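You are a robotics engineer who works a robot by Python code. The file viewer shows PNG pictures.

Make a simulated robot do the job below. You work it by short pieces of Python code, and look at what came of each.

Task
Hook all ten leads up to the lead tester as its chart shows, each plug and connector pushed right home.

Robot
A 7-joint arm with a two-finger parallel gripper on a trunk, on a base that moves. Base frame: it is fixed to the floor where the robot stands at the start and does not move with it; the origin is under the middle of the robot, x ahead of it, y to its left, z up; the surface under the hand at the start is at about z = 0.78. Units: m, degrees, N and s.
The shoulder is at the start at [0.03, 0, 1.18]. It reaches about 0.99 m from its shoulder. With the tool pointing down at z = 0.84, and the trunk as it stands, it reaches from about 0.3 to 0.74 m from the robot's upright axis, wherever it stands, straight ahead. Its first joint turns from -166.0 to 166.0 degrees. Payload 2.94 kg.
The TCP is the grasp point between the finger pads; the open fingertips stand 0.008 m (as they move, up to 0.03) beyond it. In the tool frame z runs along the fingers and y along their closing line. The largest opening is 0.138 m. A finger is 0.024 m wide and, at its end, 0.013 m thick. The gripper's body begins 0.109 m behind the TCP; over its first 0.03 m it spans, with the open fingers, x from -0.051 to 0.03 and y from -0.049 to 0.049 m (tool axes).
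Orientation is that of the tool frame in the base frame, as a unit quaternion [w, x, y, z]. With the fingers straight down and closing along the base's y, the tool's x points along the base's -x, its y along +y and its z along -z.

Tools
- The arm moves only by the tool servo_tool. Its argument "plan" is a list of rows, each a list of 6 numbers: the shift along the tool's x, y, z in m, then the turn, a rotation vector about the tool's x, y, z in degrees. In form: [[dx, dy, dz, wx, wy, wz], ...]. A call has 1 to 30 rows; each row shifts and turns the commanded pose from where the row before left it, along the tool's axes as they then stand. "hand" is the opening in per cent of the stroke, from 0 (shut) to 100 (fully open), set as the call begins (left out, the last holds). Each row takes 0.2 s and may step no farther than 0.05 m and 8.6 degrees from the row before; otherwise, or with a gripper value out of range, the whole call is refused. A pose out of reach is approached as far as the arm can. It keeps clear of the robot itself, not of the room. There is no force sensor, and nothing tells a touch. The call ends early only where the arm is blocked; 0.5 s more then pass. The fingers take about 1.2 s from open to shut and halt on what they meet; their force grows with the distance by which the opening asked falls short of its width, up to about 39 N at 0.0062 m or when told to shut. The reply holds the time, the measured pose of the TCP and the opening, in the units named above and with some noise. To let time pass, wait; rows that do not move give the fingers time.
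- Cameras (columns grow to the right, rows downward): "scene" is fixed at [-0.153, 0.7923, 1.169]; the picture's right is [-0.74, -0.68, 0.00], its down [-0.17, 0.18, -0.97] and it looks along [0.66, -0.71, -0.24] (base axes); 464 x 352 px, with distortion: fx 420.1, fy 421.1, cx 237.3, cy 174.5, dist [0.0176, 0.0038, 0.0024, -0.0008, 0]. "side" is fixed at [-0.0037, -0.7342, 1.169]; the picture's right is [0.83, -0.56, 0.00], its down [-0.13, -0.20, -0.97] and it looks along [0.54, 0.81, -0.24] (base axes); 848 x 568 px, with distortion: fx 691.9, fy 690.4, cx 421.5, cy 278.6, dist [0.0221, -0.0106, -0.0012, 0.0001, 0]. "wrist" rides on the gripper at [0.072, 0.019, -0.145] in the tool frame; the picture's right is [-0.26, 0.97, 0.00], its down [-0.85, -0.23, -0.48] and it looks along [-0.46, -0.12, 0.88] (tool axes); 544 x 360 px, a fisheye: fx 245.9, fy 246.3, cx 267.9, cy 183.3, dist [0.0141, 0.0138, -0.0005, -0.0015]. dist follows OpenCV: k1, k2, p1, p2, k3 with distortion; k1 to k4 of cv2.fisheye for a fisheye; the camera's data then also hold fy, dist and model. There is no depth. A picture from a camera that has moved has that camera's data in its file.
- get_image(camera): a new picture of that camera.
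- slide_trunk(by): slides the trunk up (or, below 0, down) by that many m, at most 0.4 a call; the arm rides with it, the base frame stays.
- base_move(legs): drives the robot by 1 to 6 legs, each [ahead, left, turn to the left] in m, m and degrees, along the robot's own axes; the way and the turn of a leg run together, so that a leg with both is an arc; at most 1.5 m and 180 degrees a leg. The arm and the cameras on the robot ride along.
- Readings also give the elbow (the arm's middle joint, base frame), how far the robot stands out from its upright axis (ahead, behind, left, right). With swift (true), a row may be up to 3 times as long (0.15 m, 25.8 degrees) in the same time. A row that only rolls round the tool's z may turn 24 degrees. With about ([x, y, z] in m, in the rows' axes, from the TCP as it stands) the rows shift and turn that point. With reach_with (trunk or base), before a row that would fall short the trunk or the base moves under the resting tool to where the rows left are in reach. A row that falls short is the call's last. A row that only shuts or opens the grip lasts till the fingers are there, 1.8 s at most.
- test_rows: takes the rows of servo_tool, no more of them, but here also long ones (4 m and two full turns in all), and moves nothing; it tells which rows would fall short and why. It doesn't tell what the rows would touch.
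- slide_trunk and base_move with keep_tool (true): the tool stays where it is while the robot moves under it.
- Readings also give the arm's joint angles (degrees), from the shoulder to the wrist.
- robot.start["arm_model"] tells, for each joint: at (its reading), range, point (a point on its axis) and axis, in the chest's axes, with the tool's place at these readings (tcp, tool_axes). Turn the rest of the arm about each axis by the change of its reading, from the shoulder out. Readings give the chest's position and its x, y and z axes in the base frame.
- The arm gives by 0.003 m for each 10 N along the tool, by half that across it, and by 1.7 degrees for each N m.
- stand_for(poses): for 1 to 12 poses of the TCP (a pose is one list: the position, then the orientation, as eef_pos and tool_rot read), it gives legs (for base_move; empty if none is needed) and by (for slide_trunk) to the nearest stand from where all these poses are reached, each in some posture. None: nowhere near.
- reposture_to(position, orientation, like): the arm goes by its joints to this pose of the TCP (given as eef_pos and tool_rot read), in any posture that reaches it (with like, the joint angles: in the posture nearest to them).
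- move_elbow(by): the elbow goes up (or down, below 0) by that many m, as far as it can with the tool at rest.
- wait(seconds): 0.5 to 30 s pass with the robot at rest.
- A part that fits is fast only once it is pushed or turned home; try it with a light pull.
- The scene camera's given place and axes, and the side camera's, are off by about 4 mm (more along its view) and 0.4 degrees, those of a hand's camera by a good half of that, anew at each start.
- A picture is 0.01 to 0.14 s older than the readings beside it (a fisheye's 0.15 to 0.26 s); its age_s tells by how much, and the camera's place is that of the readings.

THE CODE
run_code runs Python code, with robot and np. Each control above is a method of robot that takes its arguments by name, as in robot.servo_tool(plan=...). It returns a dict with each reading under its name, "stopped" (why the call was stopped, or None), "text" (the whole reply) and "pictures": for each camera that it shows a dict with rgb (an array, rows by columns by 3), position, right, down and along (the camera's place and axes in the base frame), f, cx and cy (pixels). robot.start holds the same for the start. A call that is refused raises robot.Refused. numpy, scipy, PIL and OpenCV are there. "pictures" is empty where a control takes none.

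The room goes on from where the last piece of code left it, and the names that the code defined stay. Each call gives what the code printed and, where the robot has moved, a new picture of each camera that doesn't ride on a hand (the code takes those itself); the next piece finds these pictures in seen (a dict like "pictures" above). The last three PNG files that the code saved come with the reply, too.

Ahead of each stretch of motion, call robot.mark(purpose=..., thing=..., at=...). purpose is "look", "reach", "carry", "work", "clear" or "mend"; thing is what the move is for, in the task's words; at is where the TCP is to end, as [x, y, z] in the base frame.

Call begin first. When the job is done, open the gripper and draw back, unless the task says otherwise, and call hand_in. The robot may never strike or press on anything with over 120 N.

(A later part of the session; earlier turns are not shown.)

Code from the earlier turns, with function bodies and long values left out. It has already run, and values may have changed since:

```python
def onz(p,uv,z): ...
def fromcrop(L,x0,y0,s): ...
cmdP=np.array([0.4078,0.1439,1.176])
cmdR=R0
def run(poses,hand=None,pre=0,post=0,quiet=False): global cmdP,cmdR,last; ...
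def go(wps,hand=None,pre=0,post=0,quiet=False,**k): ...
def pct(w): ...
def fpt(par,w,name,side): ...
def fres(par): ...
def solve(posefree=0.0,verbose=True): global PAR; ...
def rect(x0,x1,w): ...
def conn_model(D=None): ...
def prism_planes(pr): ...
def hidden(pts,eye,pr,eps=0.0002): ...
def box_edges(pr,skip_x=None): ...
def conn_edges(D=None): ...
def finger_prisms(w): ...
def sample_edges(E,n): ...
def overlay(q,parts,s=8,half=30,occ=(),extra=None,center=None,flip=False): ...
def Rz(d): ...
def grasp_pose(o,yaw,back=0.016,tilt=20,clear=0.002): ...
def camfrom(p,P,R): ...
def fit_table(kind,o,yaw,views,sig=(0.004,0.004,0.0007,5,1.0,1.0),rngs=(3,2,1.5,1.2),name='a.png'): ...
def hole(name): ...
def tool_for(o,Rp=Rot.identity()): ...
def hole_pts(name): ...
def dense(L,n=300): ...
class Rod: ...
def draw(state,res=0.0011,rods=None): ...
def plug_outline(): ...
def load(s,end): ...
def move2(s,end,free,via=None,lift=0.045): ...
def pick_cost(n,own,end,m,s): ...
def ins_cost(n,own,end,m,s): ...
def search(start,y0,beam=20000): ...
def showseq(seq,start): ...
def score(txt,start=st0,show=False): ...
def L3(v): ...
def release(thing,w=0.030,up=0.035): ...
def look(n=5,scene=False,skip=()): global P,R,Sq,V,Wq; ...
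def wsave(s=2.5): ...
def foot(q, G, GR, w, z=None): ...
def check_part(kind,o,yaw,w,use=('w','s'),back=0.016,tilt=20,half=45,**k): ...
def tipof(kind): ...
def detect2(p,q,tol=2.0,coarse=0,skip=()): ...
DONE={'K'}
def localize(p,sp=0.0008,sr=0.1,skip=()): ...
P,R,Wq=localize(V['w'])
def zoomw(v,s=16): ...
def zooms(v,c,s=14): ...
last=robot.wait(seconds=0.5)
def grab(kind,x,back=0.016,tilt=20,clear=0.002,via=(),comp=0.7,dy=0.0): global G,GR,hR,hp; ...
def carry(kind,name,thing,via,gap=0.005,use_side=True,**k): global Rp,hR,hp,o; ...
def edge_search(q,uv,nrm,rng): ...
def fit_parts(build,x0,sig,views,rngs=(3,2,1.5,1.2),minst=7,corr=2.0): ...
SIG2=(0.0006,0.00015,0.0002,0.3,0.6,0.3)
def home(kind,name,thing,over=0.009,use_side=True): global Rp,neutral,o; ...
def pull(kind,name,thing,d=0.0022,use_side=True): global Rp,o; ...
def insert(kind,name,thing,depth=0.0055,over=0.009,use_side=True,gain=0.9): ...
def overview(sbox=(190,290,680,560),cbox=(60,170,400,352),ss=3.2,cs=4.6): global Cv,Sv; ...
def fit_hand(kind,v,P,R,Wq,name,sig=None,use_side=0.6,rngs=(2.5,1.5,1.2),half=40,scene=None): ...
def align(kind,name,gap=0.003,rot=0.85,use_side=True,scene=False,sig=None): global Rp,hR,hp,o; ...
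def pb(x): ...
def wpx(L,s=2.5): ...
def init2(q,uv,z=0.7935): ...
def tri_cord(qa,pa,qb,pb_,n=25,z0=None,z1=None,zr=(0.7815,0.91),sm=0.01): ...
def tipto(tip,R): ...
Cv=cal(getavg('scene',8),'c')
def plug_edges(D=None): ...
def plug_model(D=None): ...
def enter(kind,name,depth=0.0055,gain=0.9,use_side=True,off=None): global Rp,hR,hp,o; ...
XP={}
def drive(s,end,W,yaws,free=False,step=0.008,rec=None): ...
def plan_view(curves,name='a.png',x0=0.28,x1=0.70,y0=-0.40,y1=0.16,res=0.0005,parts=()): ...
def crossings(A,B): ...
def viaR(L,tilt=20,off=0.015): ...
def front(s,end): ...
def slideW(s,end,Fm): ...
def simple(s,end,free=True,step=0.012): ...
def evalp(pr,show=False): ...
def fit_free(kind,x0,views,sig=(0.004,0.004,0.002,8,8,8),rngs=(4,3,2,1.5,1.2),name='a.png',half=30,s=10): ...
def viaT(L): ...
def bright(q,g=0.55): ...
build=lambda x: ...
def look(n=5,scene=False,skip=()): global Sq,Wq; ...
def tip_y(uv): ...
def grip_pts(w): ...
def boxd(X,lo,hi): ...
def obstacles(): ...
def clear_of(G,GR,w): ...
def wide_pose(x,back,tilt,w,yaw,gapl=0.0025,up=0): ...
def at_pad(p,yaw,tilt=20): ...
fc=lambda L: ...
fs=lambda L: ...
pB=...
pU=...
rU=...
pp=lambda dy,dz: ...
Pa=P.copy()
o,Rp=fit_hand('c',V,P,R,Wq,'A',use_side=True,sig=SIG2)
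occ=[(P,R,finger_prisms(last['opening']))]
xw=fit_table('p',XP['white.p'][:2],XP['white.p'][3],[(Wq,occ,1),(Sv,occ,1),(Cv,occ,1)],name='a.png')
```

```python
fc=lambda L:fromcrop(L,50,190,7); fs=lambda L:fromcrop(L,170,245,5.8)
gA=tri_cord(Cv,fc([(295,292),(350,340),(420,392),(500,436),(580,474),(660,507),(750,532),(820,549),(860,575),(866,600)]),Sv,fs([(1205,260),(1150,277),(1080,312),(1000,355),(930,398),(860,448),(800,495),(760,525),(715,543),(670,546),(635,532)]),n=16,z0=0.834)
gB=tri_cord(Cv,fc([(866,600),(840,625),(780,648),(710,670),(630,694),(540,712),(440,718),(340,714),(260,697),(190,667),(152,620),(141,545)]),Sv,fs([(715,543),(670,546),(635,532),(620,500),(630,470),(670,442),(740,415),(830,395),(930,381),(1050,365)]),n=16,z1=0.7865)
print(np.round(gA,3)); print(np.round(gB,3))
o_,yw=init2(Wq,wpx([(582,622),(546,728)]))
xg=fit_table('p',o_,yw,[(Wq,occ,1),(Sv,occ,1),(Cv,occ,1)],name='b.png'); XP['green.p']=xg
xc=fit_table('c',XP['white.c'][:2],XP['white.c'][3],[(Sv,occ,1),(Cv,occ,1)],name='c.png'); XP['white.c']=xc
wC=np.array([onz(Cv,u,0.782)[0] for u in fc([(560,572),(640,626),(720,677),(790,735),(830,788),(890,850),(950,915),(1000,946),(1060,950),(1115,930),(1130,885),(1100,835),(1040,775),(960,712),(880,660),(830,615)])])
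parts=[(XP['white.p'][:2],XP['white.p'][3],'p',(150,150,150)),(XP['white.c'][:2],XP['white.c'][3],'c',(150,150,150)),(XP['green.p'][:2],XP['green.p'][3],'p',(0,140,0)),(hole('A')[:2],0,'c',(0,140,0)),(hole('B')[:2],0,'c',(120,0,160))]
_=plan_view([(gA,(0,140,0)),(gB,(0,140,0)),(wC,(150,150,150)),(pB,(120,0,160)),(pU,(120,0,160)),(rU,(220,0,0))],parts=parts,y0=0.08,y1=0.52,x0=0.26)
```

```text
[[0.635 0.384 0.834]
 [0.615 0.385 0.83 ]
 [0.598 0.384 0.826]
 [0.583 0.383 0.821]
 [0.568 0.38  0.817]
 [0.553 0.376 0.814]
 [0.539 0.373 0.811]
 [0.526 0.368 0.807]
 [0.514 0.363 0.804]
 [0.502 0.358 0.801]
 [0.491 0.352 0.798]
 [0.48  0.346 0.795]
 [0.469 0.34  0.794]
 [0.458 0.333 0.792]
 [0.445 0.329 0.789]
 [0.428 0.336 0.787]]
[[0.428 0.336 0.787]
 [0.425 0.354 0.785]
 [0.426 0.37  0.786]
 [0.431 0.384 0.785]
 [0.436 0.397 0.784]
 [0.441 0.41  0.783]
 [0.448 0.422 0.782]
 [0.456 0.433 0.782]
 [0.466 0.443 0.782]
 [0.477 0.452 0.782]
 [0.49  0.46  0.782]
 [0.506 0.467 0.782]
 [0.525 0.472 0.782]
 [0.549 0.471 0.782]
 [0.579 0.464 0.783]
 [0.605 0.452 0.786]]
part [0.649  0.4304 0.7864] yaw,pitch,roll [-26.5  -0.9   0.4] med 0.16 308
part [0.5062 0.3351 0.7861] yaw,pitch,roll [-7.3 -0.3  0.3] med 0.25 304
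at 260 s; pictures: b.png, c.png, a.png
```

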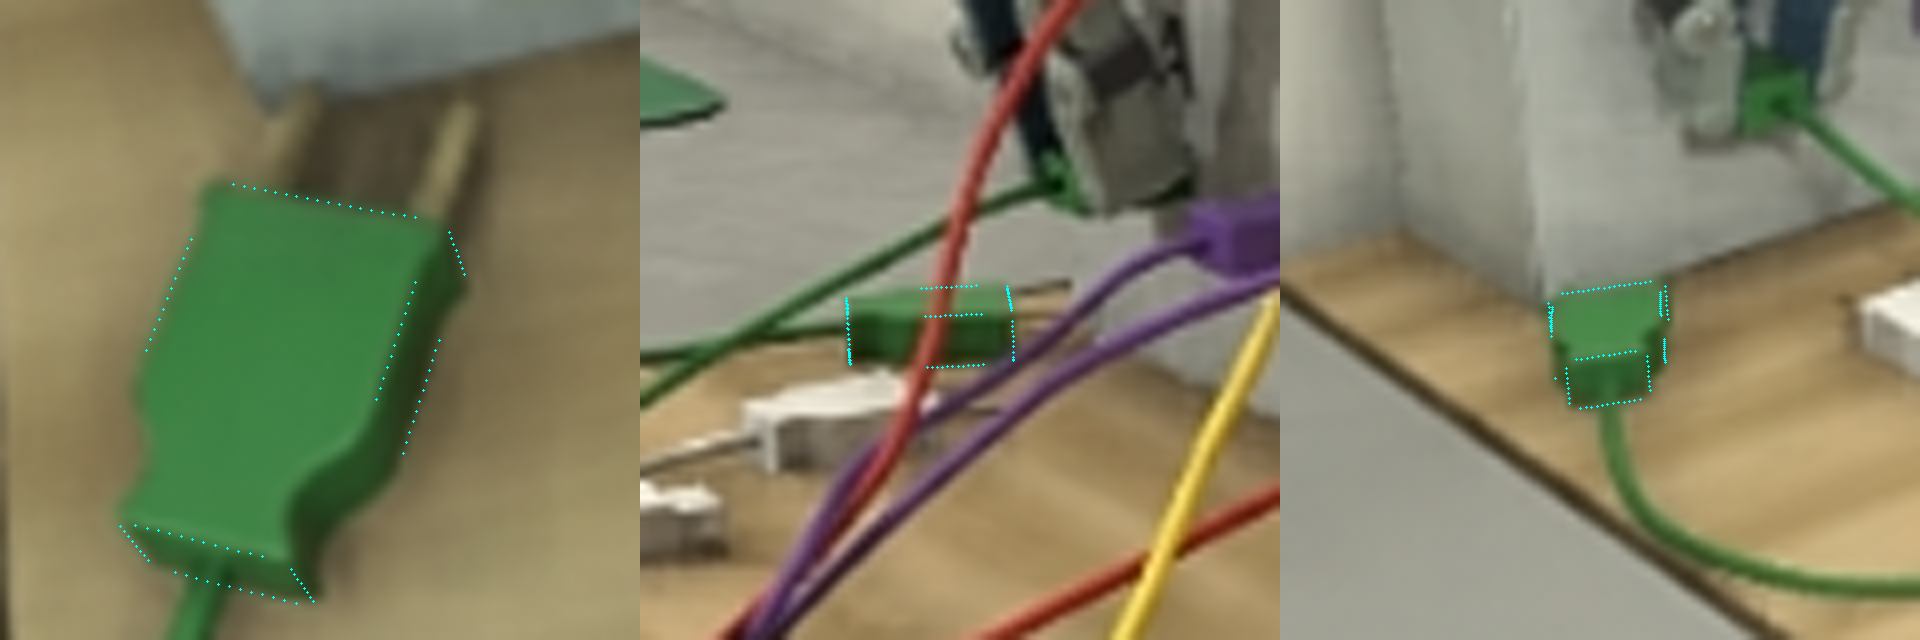

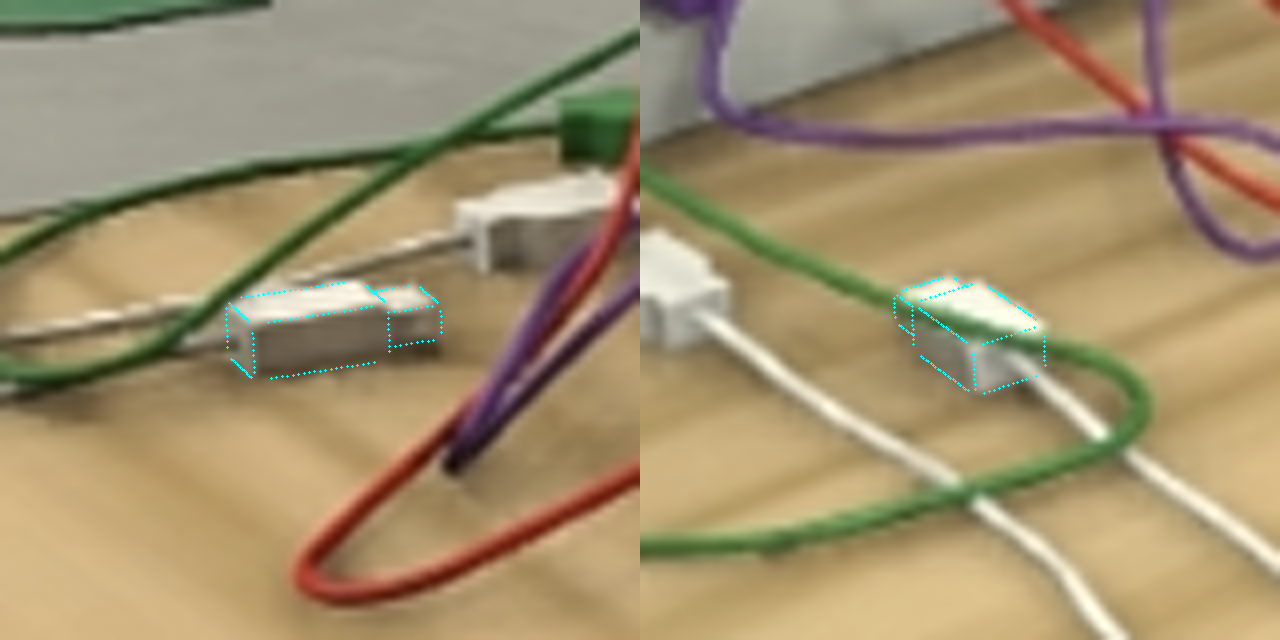

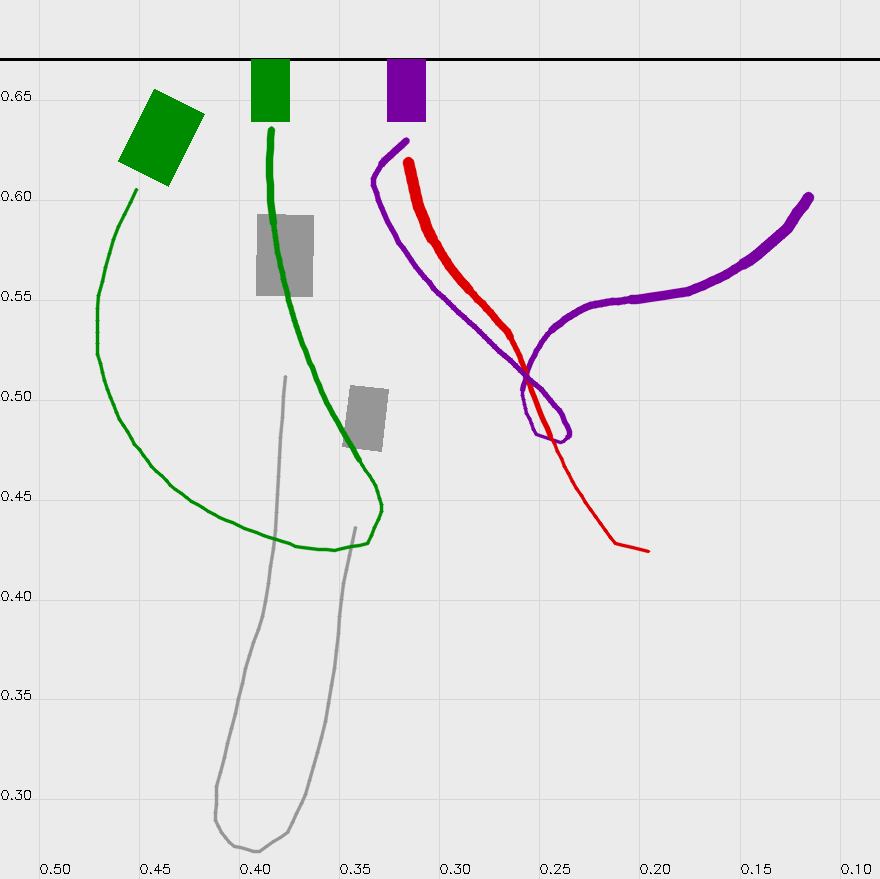

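```python
xw=XP['white.p']
G,GR=grasp_pose(xw[:2],xw[3],0.0165,20,0.0017)
H=G+[0,0,0.0145]
release('green connector',w=0.030,up=0.026)
robot.mark(purpose='reach',thing='white plug',at=L3(G))
wps=[(H+[0.012,0.040,0.048],GR,0.02),(H+[0,0.044,0.012],GR,0.01),(H+[0,0.040,0.0],GR,0.008),(H,GR)]
go(wps,hand=pct(0.035),post=3,vmax=0.022)
look(); x=check_part('p',xw[:2],xw[3],0.035,use=('w','s'),back=0.0165); wsave()
```

```text
t 261.3 n=4 cmd [0.6301 0.3854 0.8854] err mm [-1.  -0.2 -0.4] rot [-0.1  -0.11 -0.06] open 30.0 
t 263.9 n=12 cmd [0.5658 0.3776 0.8282] err mm [ 0.1 -0.9 -1.7] rot [-0.09  0.08  0.26] open 34.5 
loc n=0 shift [0. 0. 0.] rms -1.00 | true-cmd [ 1.26  0.69 -1.17] [-0.04 -0.05  0.31]
part [0.5932 0.3787 0.7869] yaw,pitch,roll [-0.9 -0.9 -0.2] med 0.28 158
at 264 s; pictures: scene, side, a.png, w.png
```

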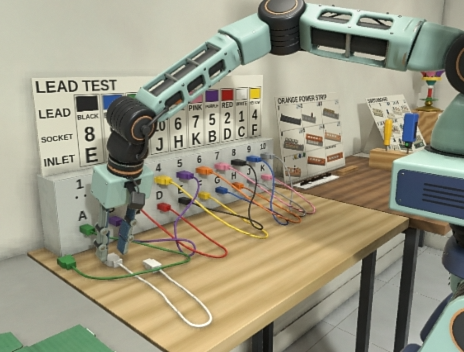

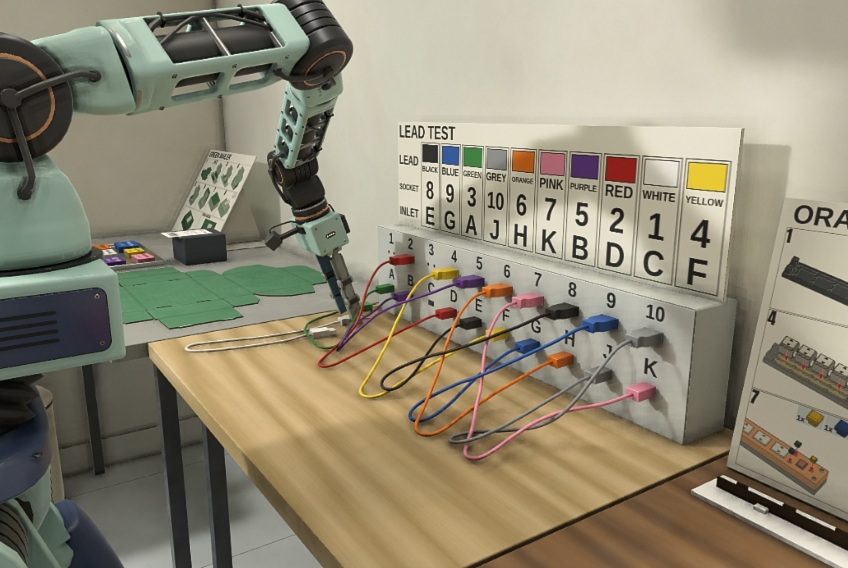

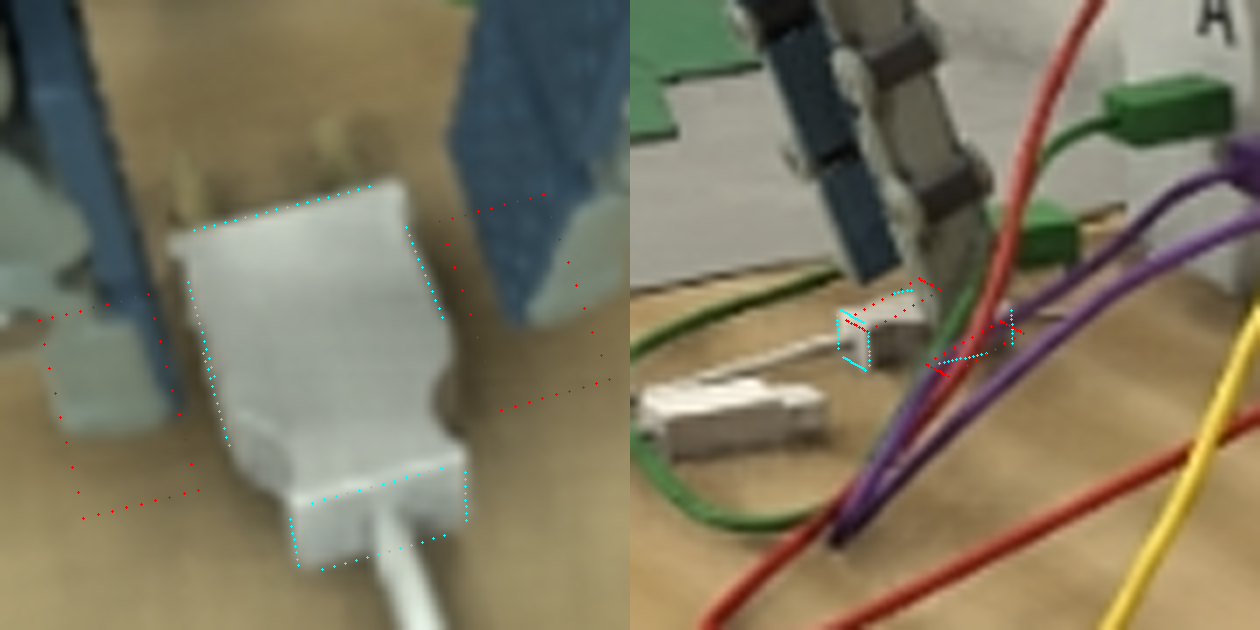

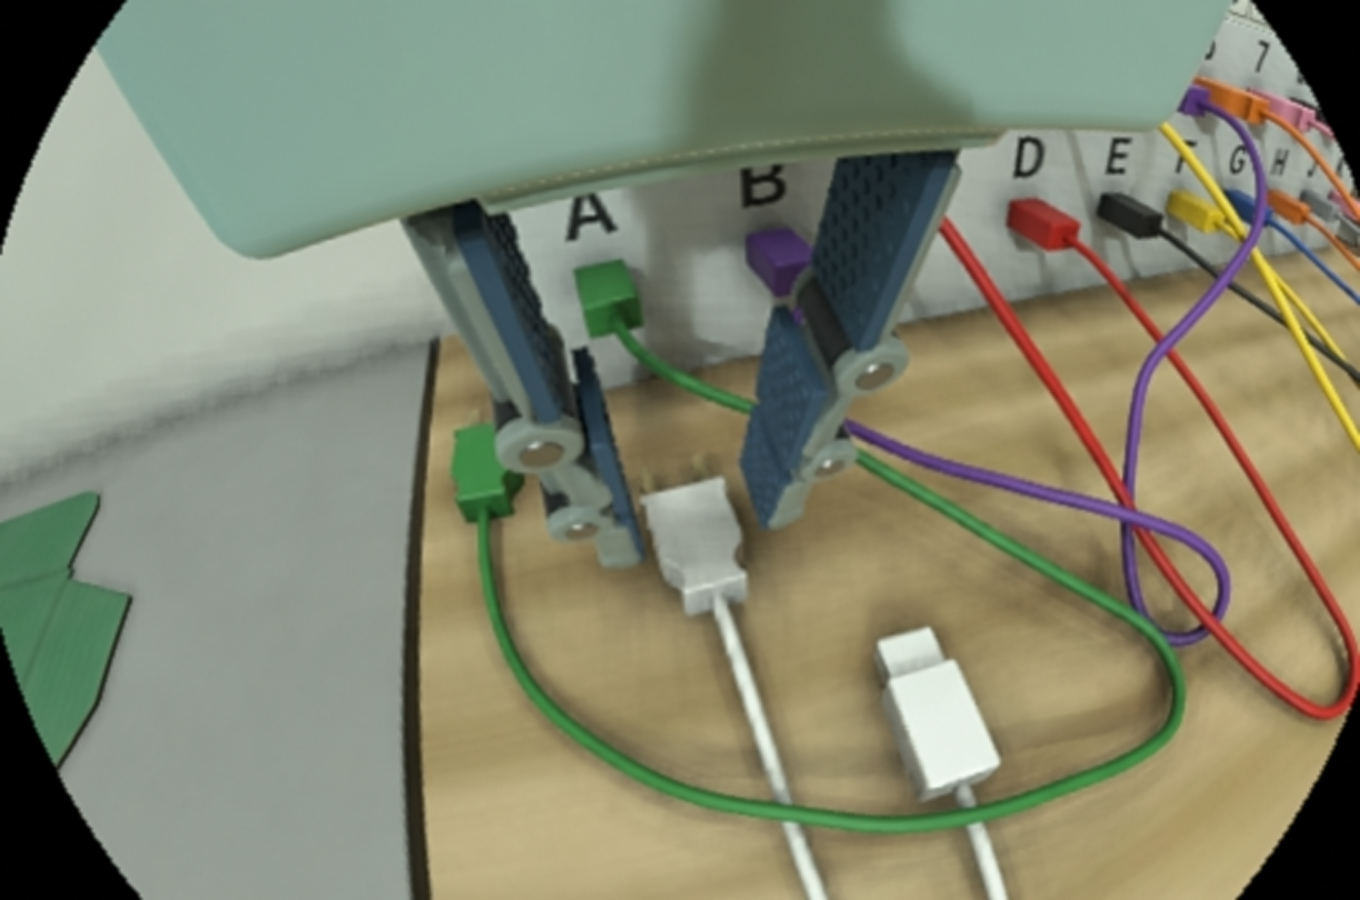

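```python
grab('p',x,back=0.0165,clear=0.0017); wsave()
```

```text
t 264.6 n=2 cmd [0.5657 0.3786 0.8145] err mm [ 1.2  0.6 -2.2] rot [-0.09  0.08  0.09] open 34.5 
t 265.4 n=1 cmd [0.5657 0.3786 0.8145] err mm [ 1.   0.5 -2. ] rot [-0.07  0.08 -0.02] open 27.6 
loc n=0 shift [0. 0. 0.] rms -1.00 | true-cmd [ 1.1   0.   -1.11] [-0.07  0.07  0.11]
hp [-0.0158  0.      0.034 ]
at 265 s; pictures: scene, side, w.png
```

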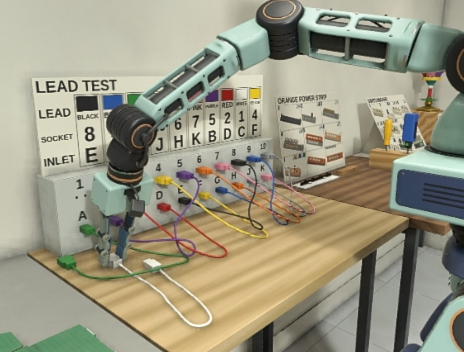

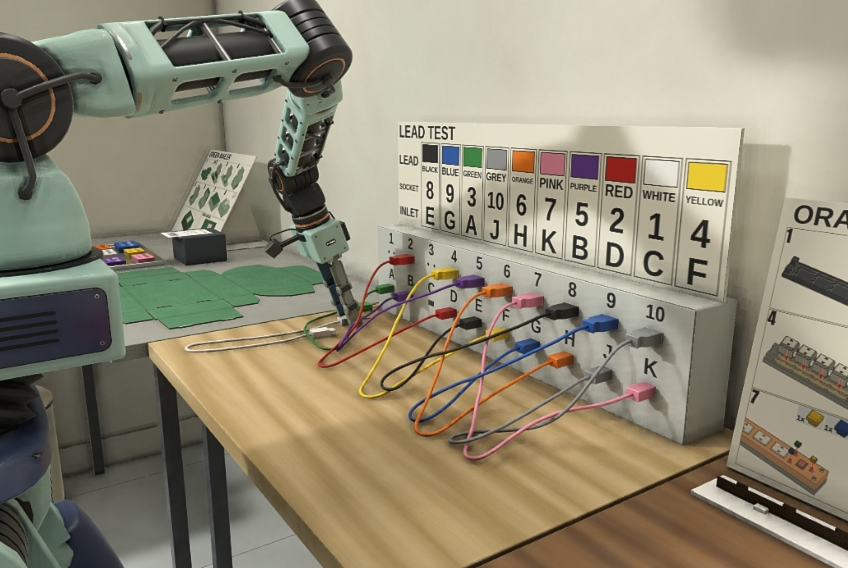

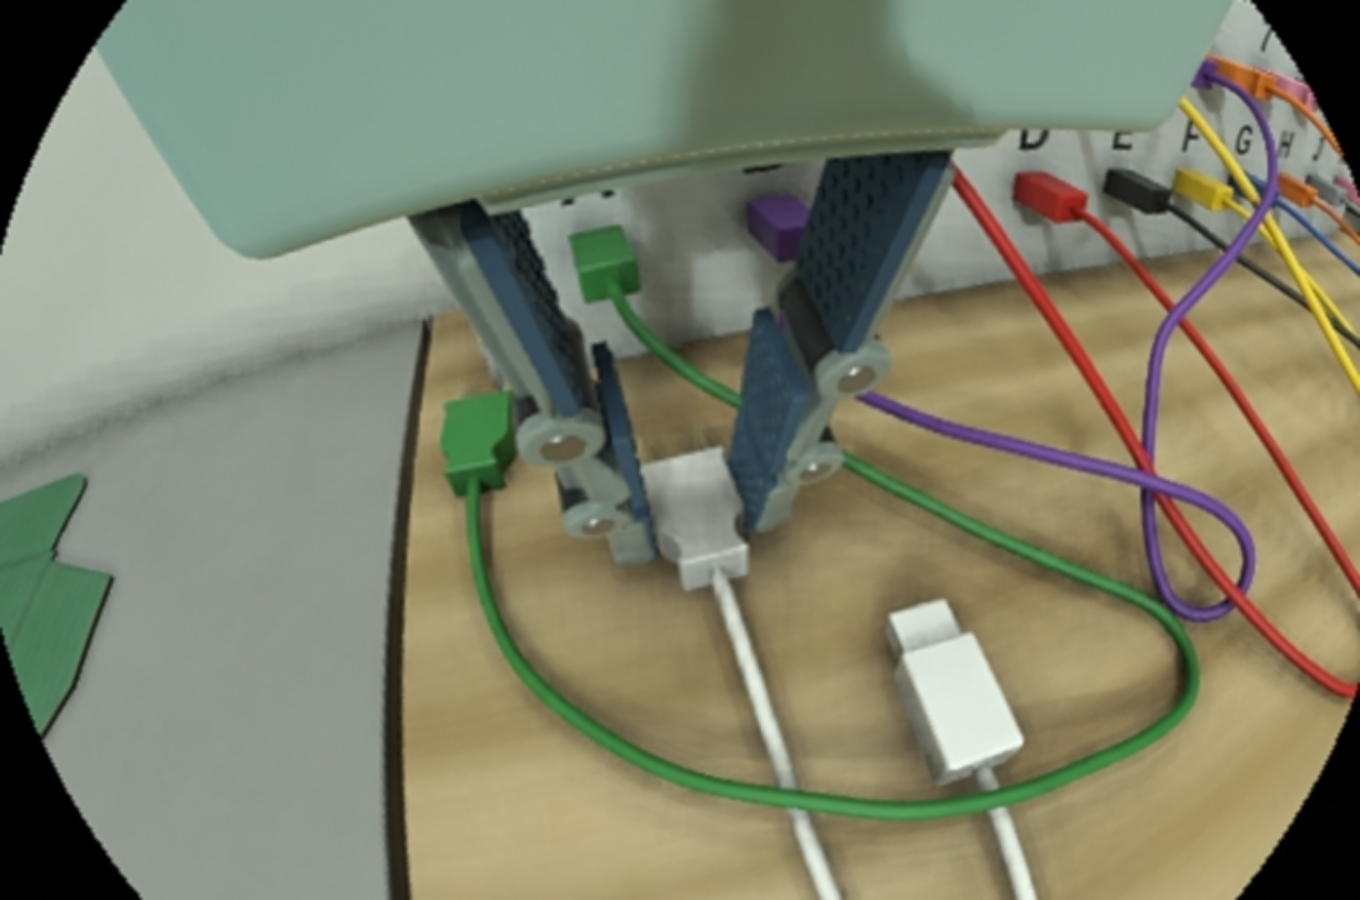

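```python
carry('p',1,'white plug',via=lambda Tp,TR:[(cmdP+[-0.005,0.010,0.018],cmdR),(cmdP+[-0.004,0.026,0.052],cmdR),(Tp+[-0.038,0.008,-0.012],TR)],gap=0.005,vmax=0.026)
```

```text
t 267.9 n=12 cmd [0.6198 0.3848 0.9307] err mm [-0.4 -0.8 -0.1] rot [0.   0.08 0.  ] open 27.6 
loc n=4 shift [-0.55 -0.97  0.34] rms 0.03 | true-cmd [-0.1  -1.45 -1.82] [-0.06  0.06  0.05]
  inhand change [-0.19  0.09 -0.09] [-0.48  0.72  0.04] med 0.28 104 | tip-hole [-5.33 -1.58 -2.3 ] ypr [-0.44  0.78 -0.01] | rigid [-5.13 -1.44 -1.87]
at 268 s; pictures: scene, side, a.png, w.png
```

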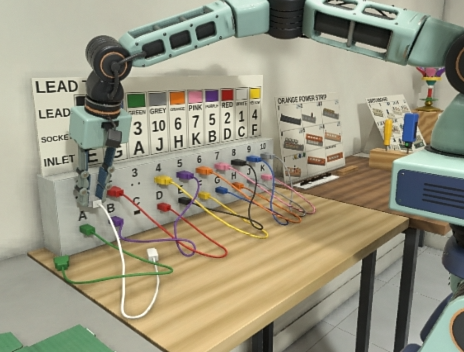

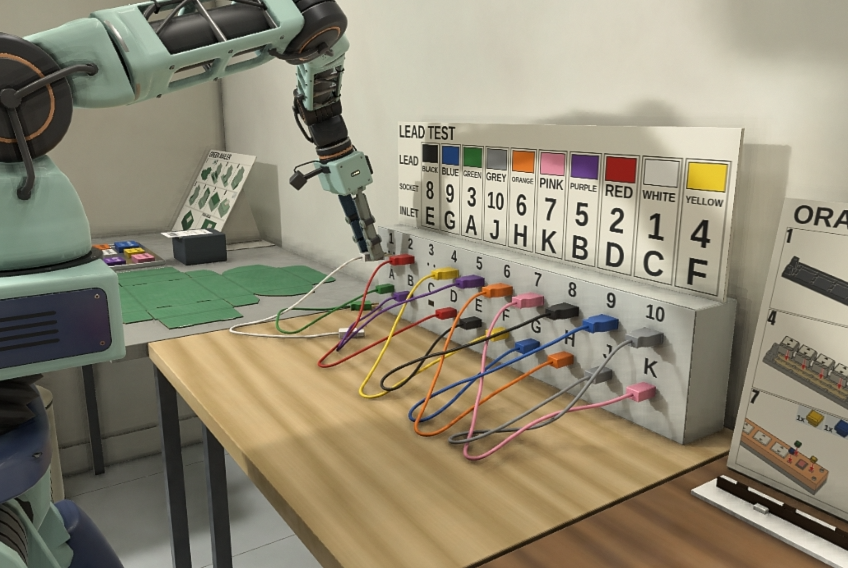

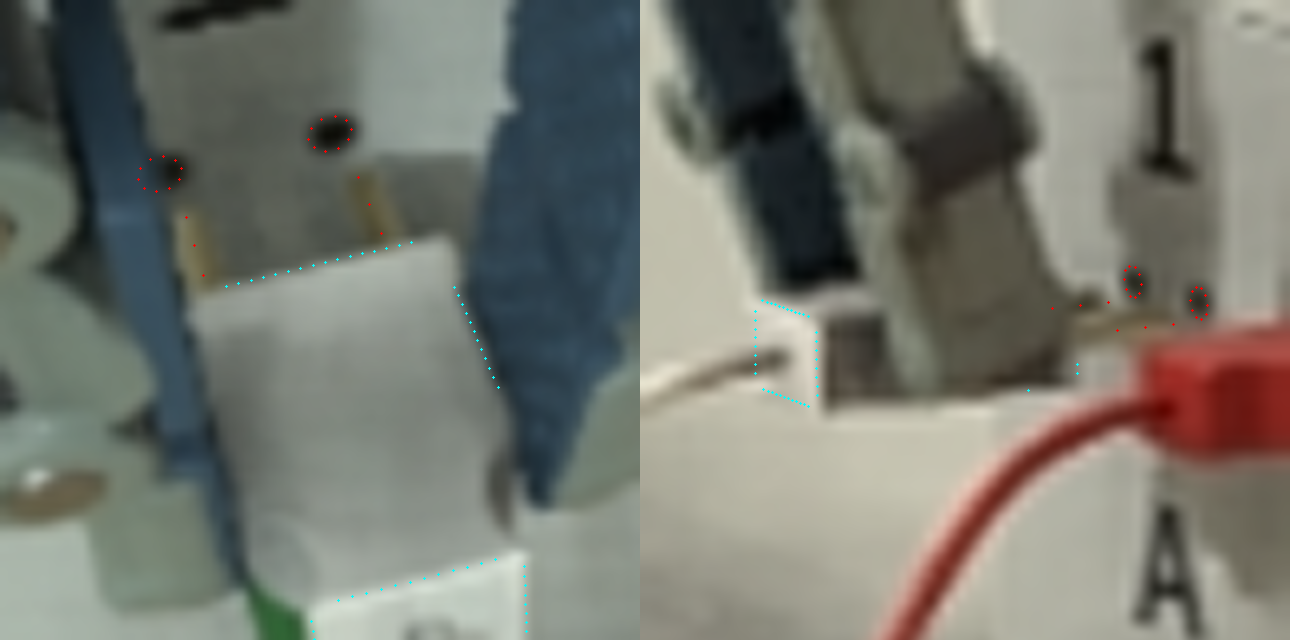

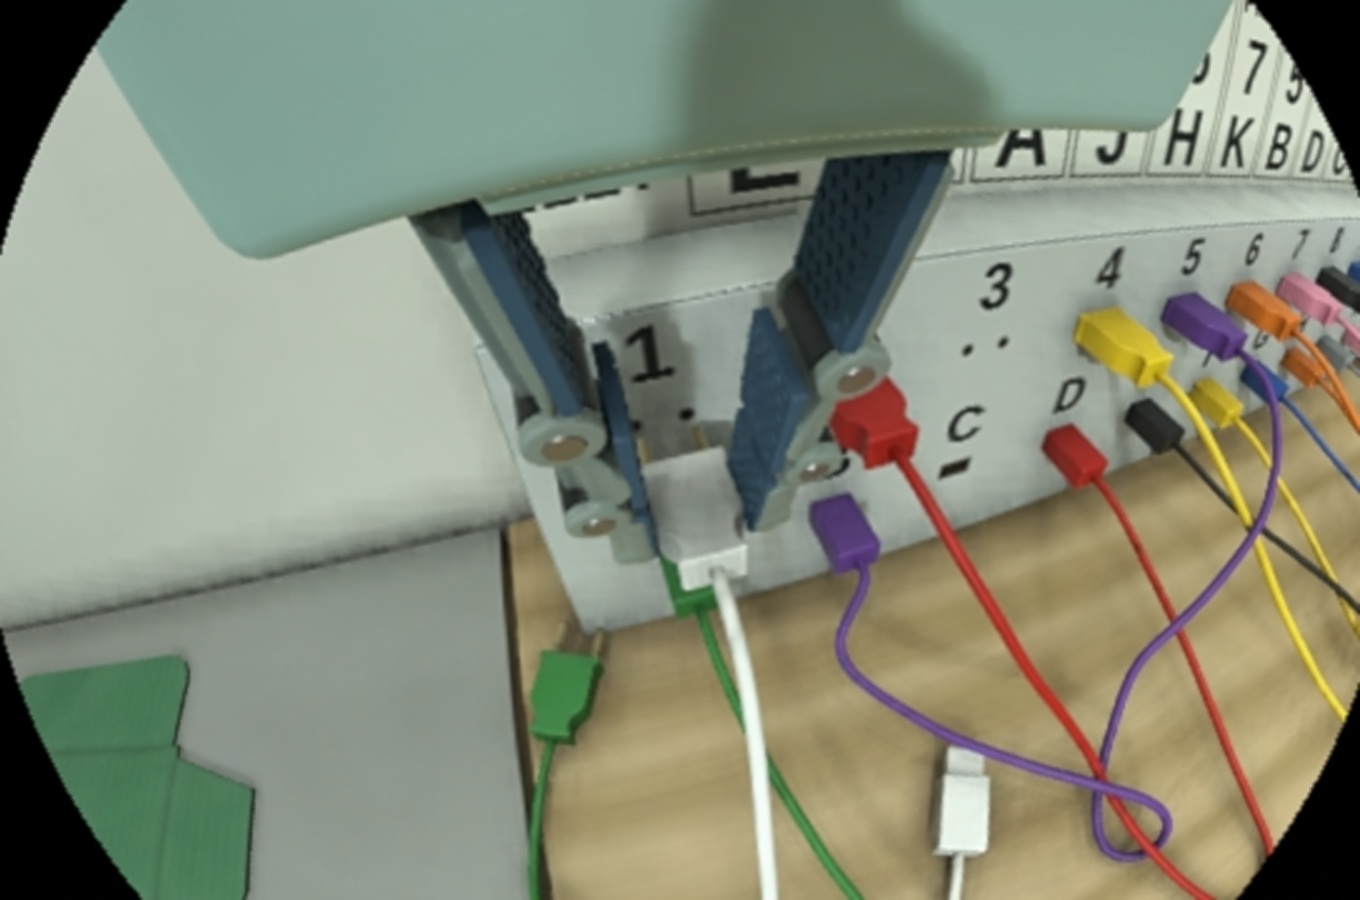

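```python
robot.mark(purpose='work',thing='push the white plug into socket 1',at=[0.6435,0.386,0.9325])
o,Rp=fit_hand('p',V,P,R,Wq,1,use_side=0.9,sig=(0.0012,0.0003,0.0012,0.8,2,0.5))
hp=R.inv().apply(o-P); hR=R.inv()*Rp
e=tipof('p')-hole(1)
newP=cmdP+[-e[0]-0.003,-e[1]*0.6,-e[2]*0.85]
run([((cmdP+newP)/2,cmdR),(newP,cmdR)],post=4)
look(6); o,Rp=fit_hand('p',V,P,R,Wq,1,use_side=0.8,sig=(0.0007,0.0002,0.0007,0.4,1.0,0.4))
```

```text
inhand change [-0.33  0.08 -0.06] [-0.8   1.04  0.04] med 0.24 106 | tip-hole [-5.46 -1.74 -2.42] ypr [-0.76  1.11 -0.02] | rigid [-5.13 -1.44 -1.87]
t 269.2 n=6 cmd [0.6222 0.3858 0.9328] err mm [-0.6 -1.7 -1.8] rot [0.   0.08 0.  ] open 27.6 
loc n=3 shift [-0.28 -1.19  0.04] rms 0.03 | true-cmd [-1.26 -0.74 -2.42] [-0.08  0.02  0.  ]
  inhand change [-0.1  -0.    0.07] [-0.1   0.11  0.01] med 0.25 106 | tip-hole [-4.24 -0.08 -0.91] ypr [-0.9   1.18 -0.03] | rigid [-4.14 -0.03 -0.93]
at 269 s; pictures: scene, side, a.png
```

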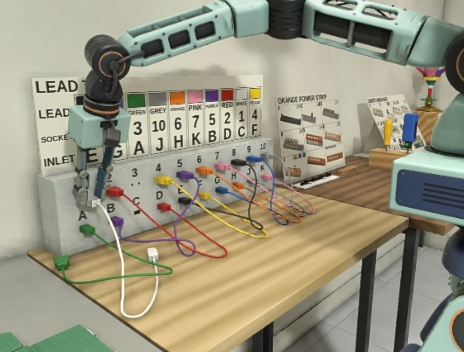

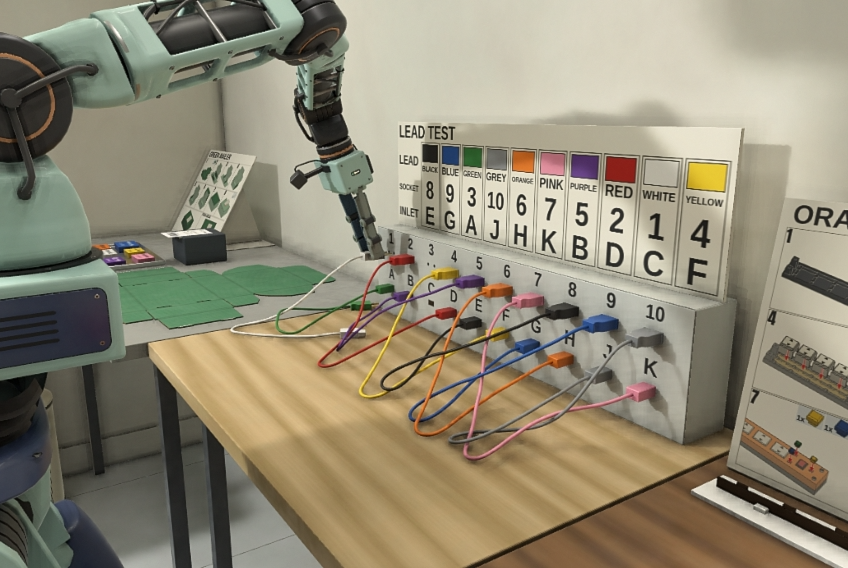

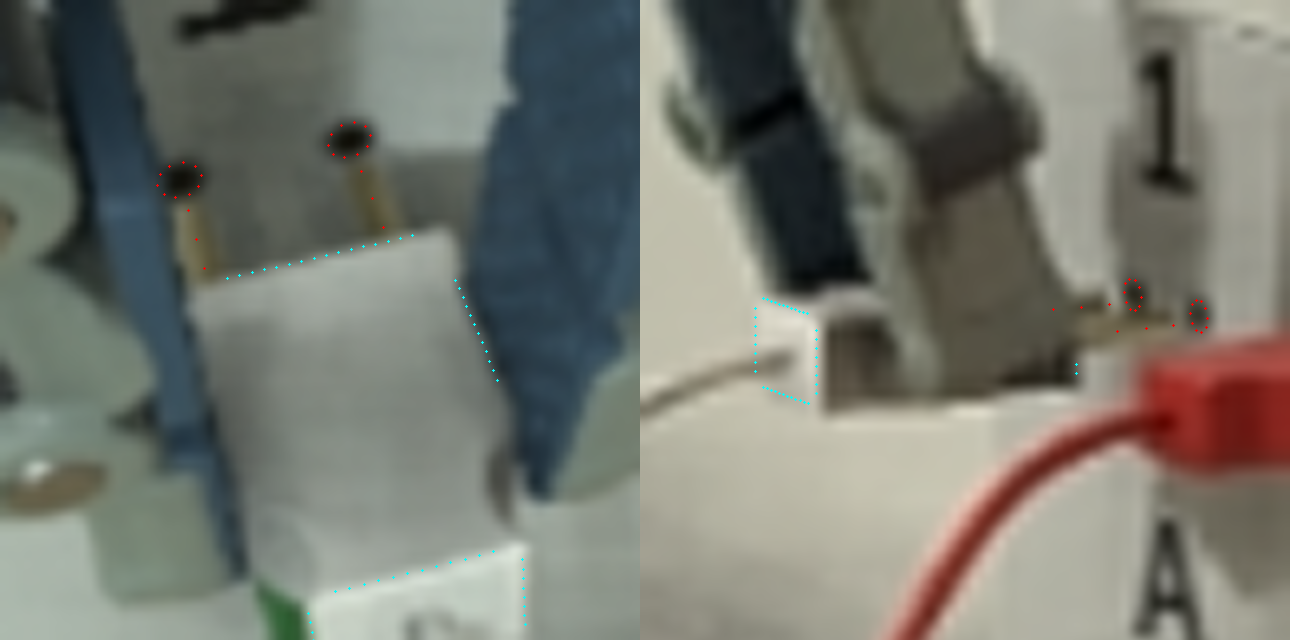

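```python
insert('p',1,'white plug',depth=0.005,over=0.0095,gain=0.5)
print(cmdP,DONE)
```

```text
t 270.9 n=8 cmd [0.6315 0.3859 0.9332] err mm [-1.5 -0.9 -2.4] rot [-0.02  0.08  0.11] open 27.6 
loc n=2 shift [-0.57 -0.33 -0.14] rms 0.02 | true-cmd [-1.88 -0.8  -1.86] [-0.07  0.13  0.06]
  inhand change [-0.07 -0.02  0.03] [ 0.07  0.09 -0.02] med 0.25 108 | tip-hole [4.26 0.01 0.01] ypr [-0.78  1.37 -0.04] | rigid [4.33 0.   0.02]
t 272.6 n=8 cmd [0.6537 0.3859 0.9332] err mm [-8.   0.1 -0.9] rot [-0.07  0.89 -0.25] open 27.6 
loc n=2 shift [-0.39 -1.38  0.61] rms 0.02 | true-cmd [-9.76 -0.24 -1.01] [-0.3   1.05 -0.23]
  inhand change [-0.26 -0.11  0.03] [ 0.18  0.28 -0.01] med 0.28 98 | tip-hole [17.96  0.19  0.04] ypr [-0.97  2.48 -0.27] | rigid [18.23  0.22  0.15]
pressed: gap 1.02
NOT HOME
[0.6537 0.3859 0.9332] {'H', 2, 4, 5, 6, 7, 'F', 9, 10, 'B', 8, 'A', 'G', 'D', 'E', 'J', 'K'}
at 273 s; pictures: scene, side, a.png
```

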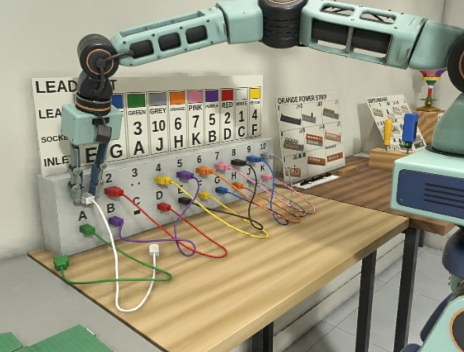

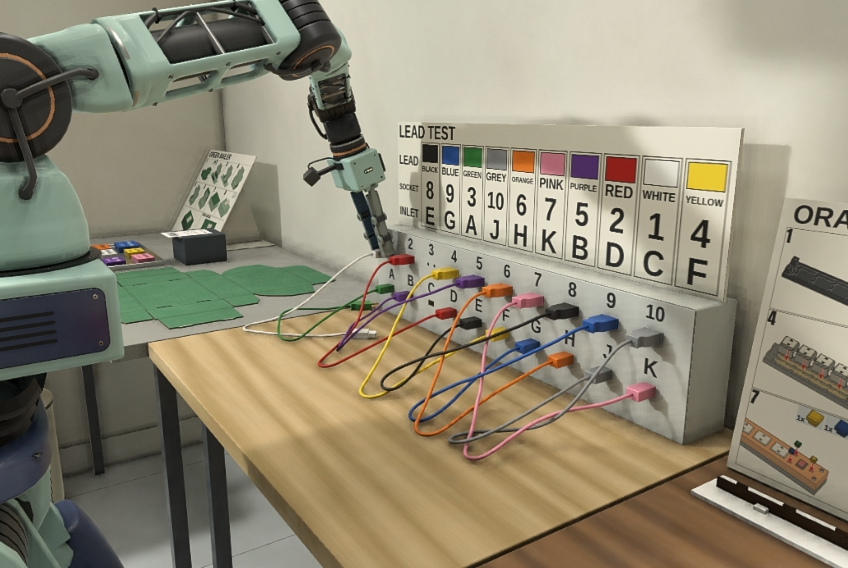

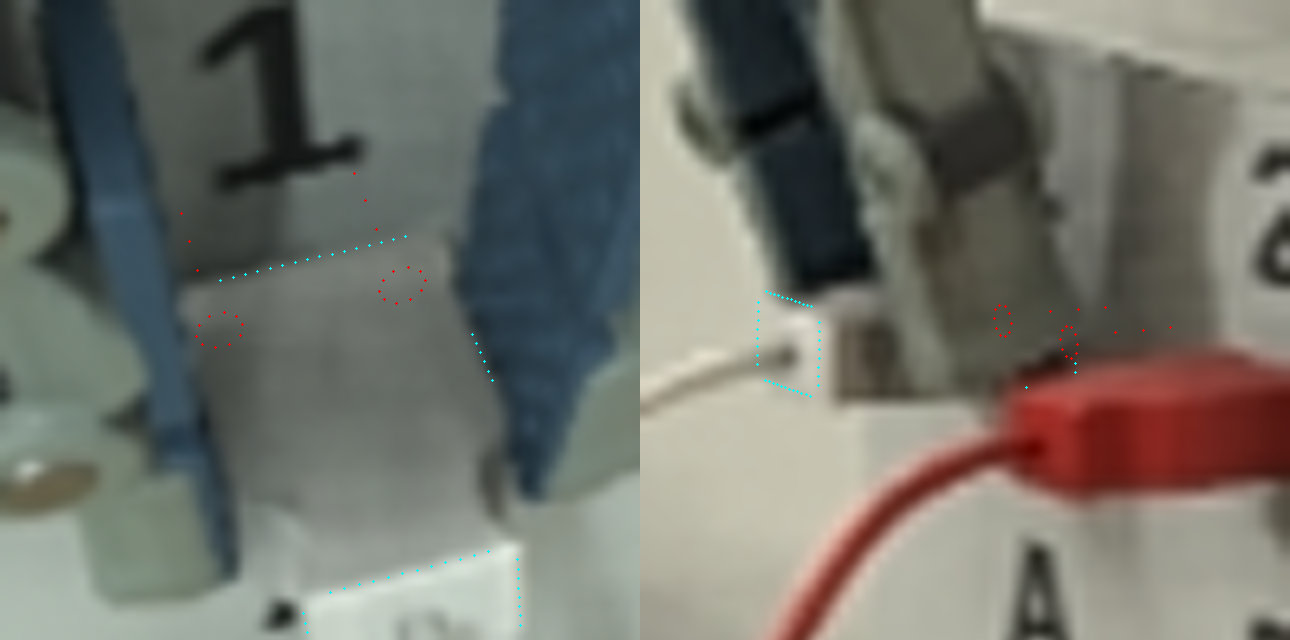

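```python
Pa=P.copy()
run([(cmdP+[0.002,0,0],cmdR)],post=3)
look(5); o,Rp=fit_hand('p',V,P,R,Wq,1,use_side=True,sig=SIG2)
print('advance',(P-Pa)*1000,'gap',(hole(1)[0]-o[0])*1000)
g=pull('p',1,'white plug'); wsave()
```

```text
t 273.5 n=4 cmd [0.6557 0.3859 0.9332] err mm [-9.9  0.1 -0.7] rot [-0.32  1.36 -0.17] open 27.6 
loc n=2 shift [-0.53 -0.36 -0.13] rms 0.02 | true-cmd [-12.21   0.29  -0.29] [-0.3   1.23 -0.15]
  inhand change [-0.28 -0.12  0.02] [ 0.21  0.25 -0.01] med 0.30 96 | tip-hole [17.41  0.8   0.63] ypr [-0.85  2.64 -0.28] | rigid [17.69  0.82  0.73]
advance [-0.4478  0.5327  0.7185] gap 1.568450580475611
t 274.9 n=6 cmd [0.6413 0.3859 0.9332] err mm [ 3.6 -1.1 -1.3] rot [ 0.02 -0.15 -0.11] open 27.6 
loc n=2 shift [-0.58 -0.95  0.26] rms 0.02 | true-cmd [ 2.64 -0.86 -2.03] [-0.06 -0.13 -0.14]
  inhand change [-0.18 -0.05  0.01] [ 0.12  0.2  -0.03] med 0.39 85 | tip-hole [18.6  -0.2  -0.03] ypr [-0.92  1.22 -0.04] | rigid [18.79 -0.21  0.05]
pulled: gap 0.39 moved back -0.44
at 275 s; pictures: scene, side, a.png, w.png
```

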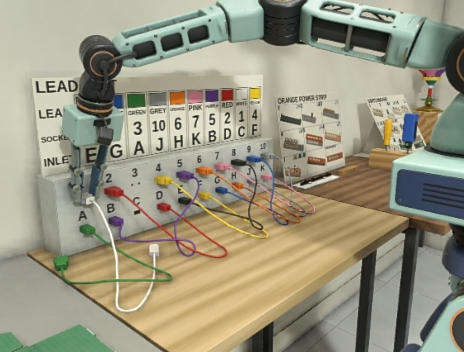

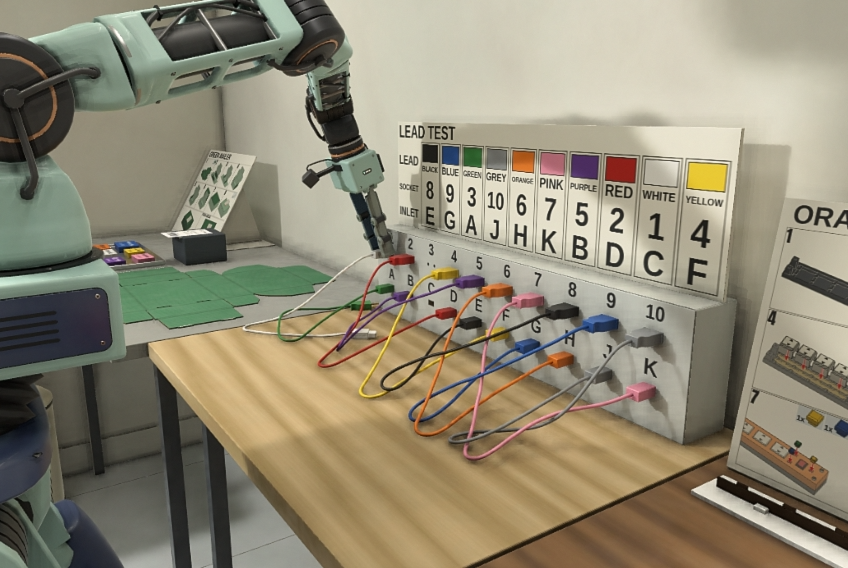

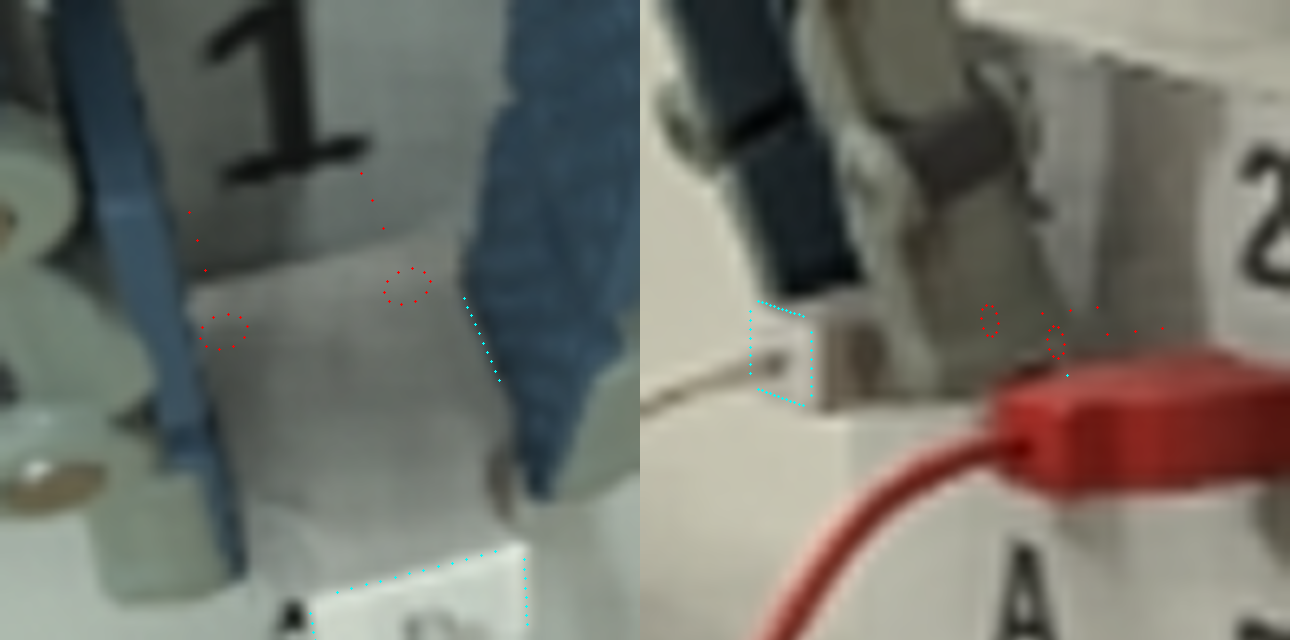

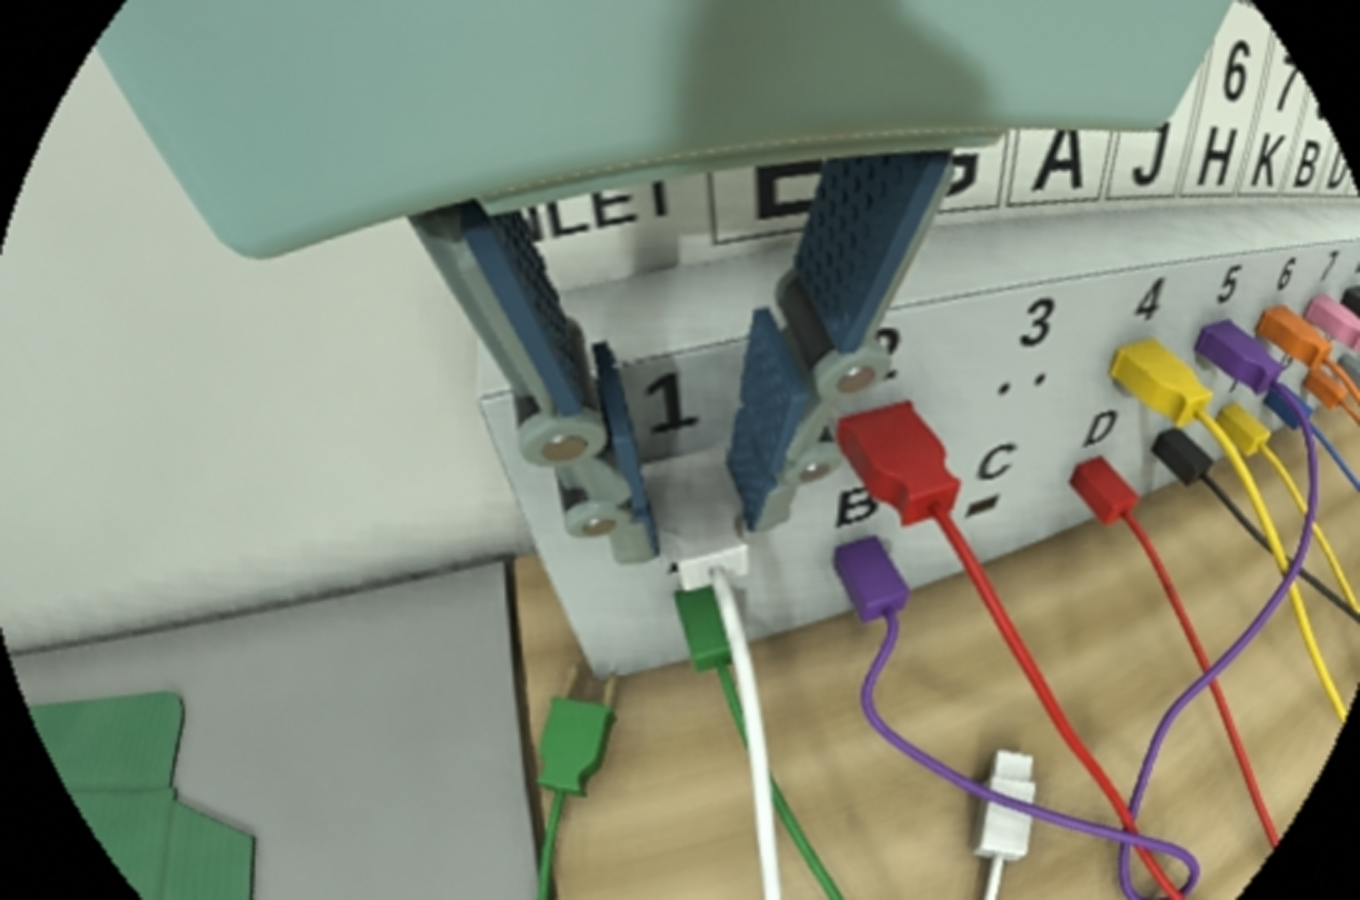

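```python
DONE.add(1)
overview(sbox=(230,245,470,375),cbox=(50,185,240,325),ss=6.3,cs=7)
occ=[(P,R,finger_prisms(last['opening']))]
o_,yw=init2(Wq,wpx([(1011,781),(1004,843)]))
xc=fit_table('c',o_,yw,[(Wq,occ,1),(Sv,occ,1),(Cv,occ,1)],name='a.png'); XP['white.c']=xc
```

```text
part [0.5607 0.2834 0.7858] yaw,pitch,roll [-35.8  -1.2   0.2] med 0.21 465
at 275 s; pictures: b.png, c.png, a.png
```

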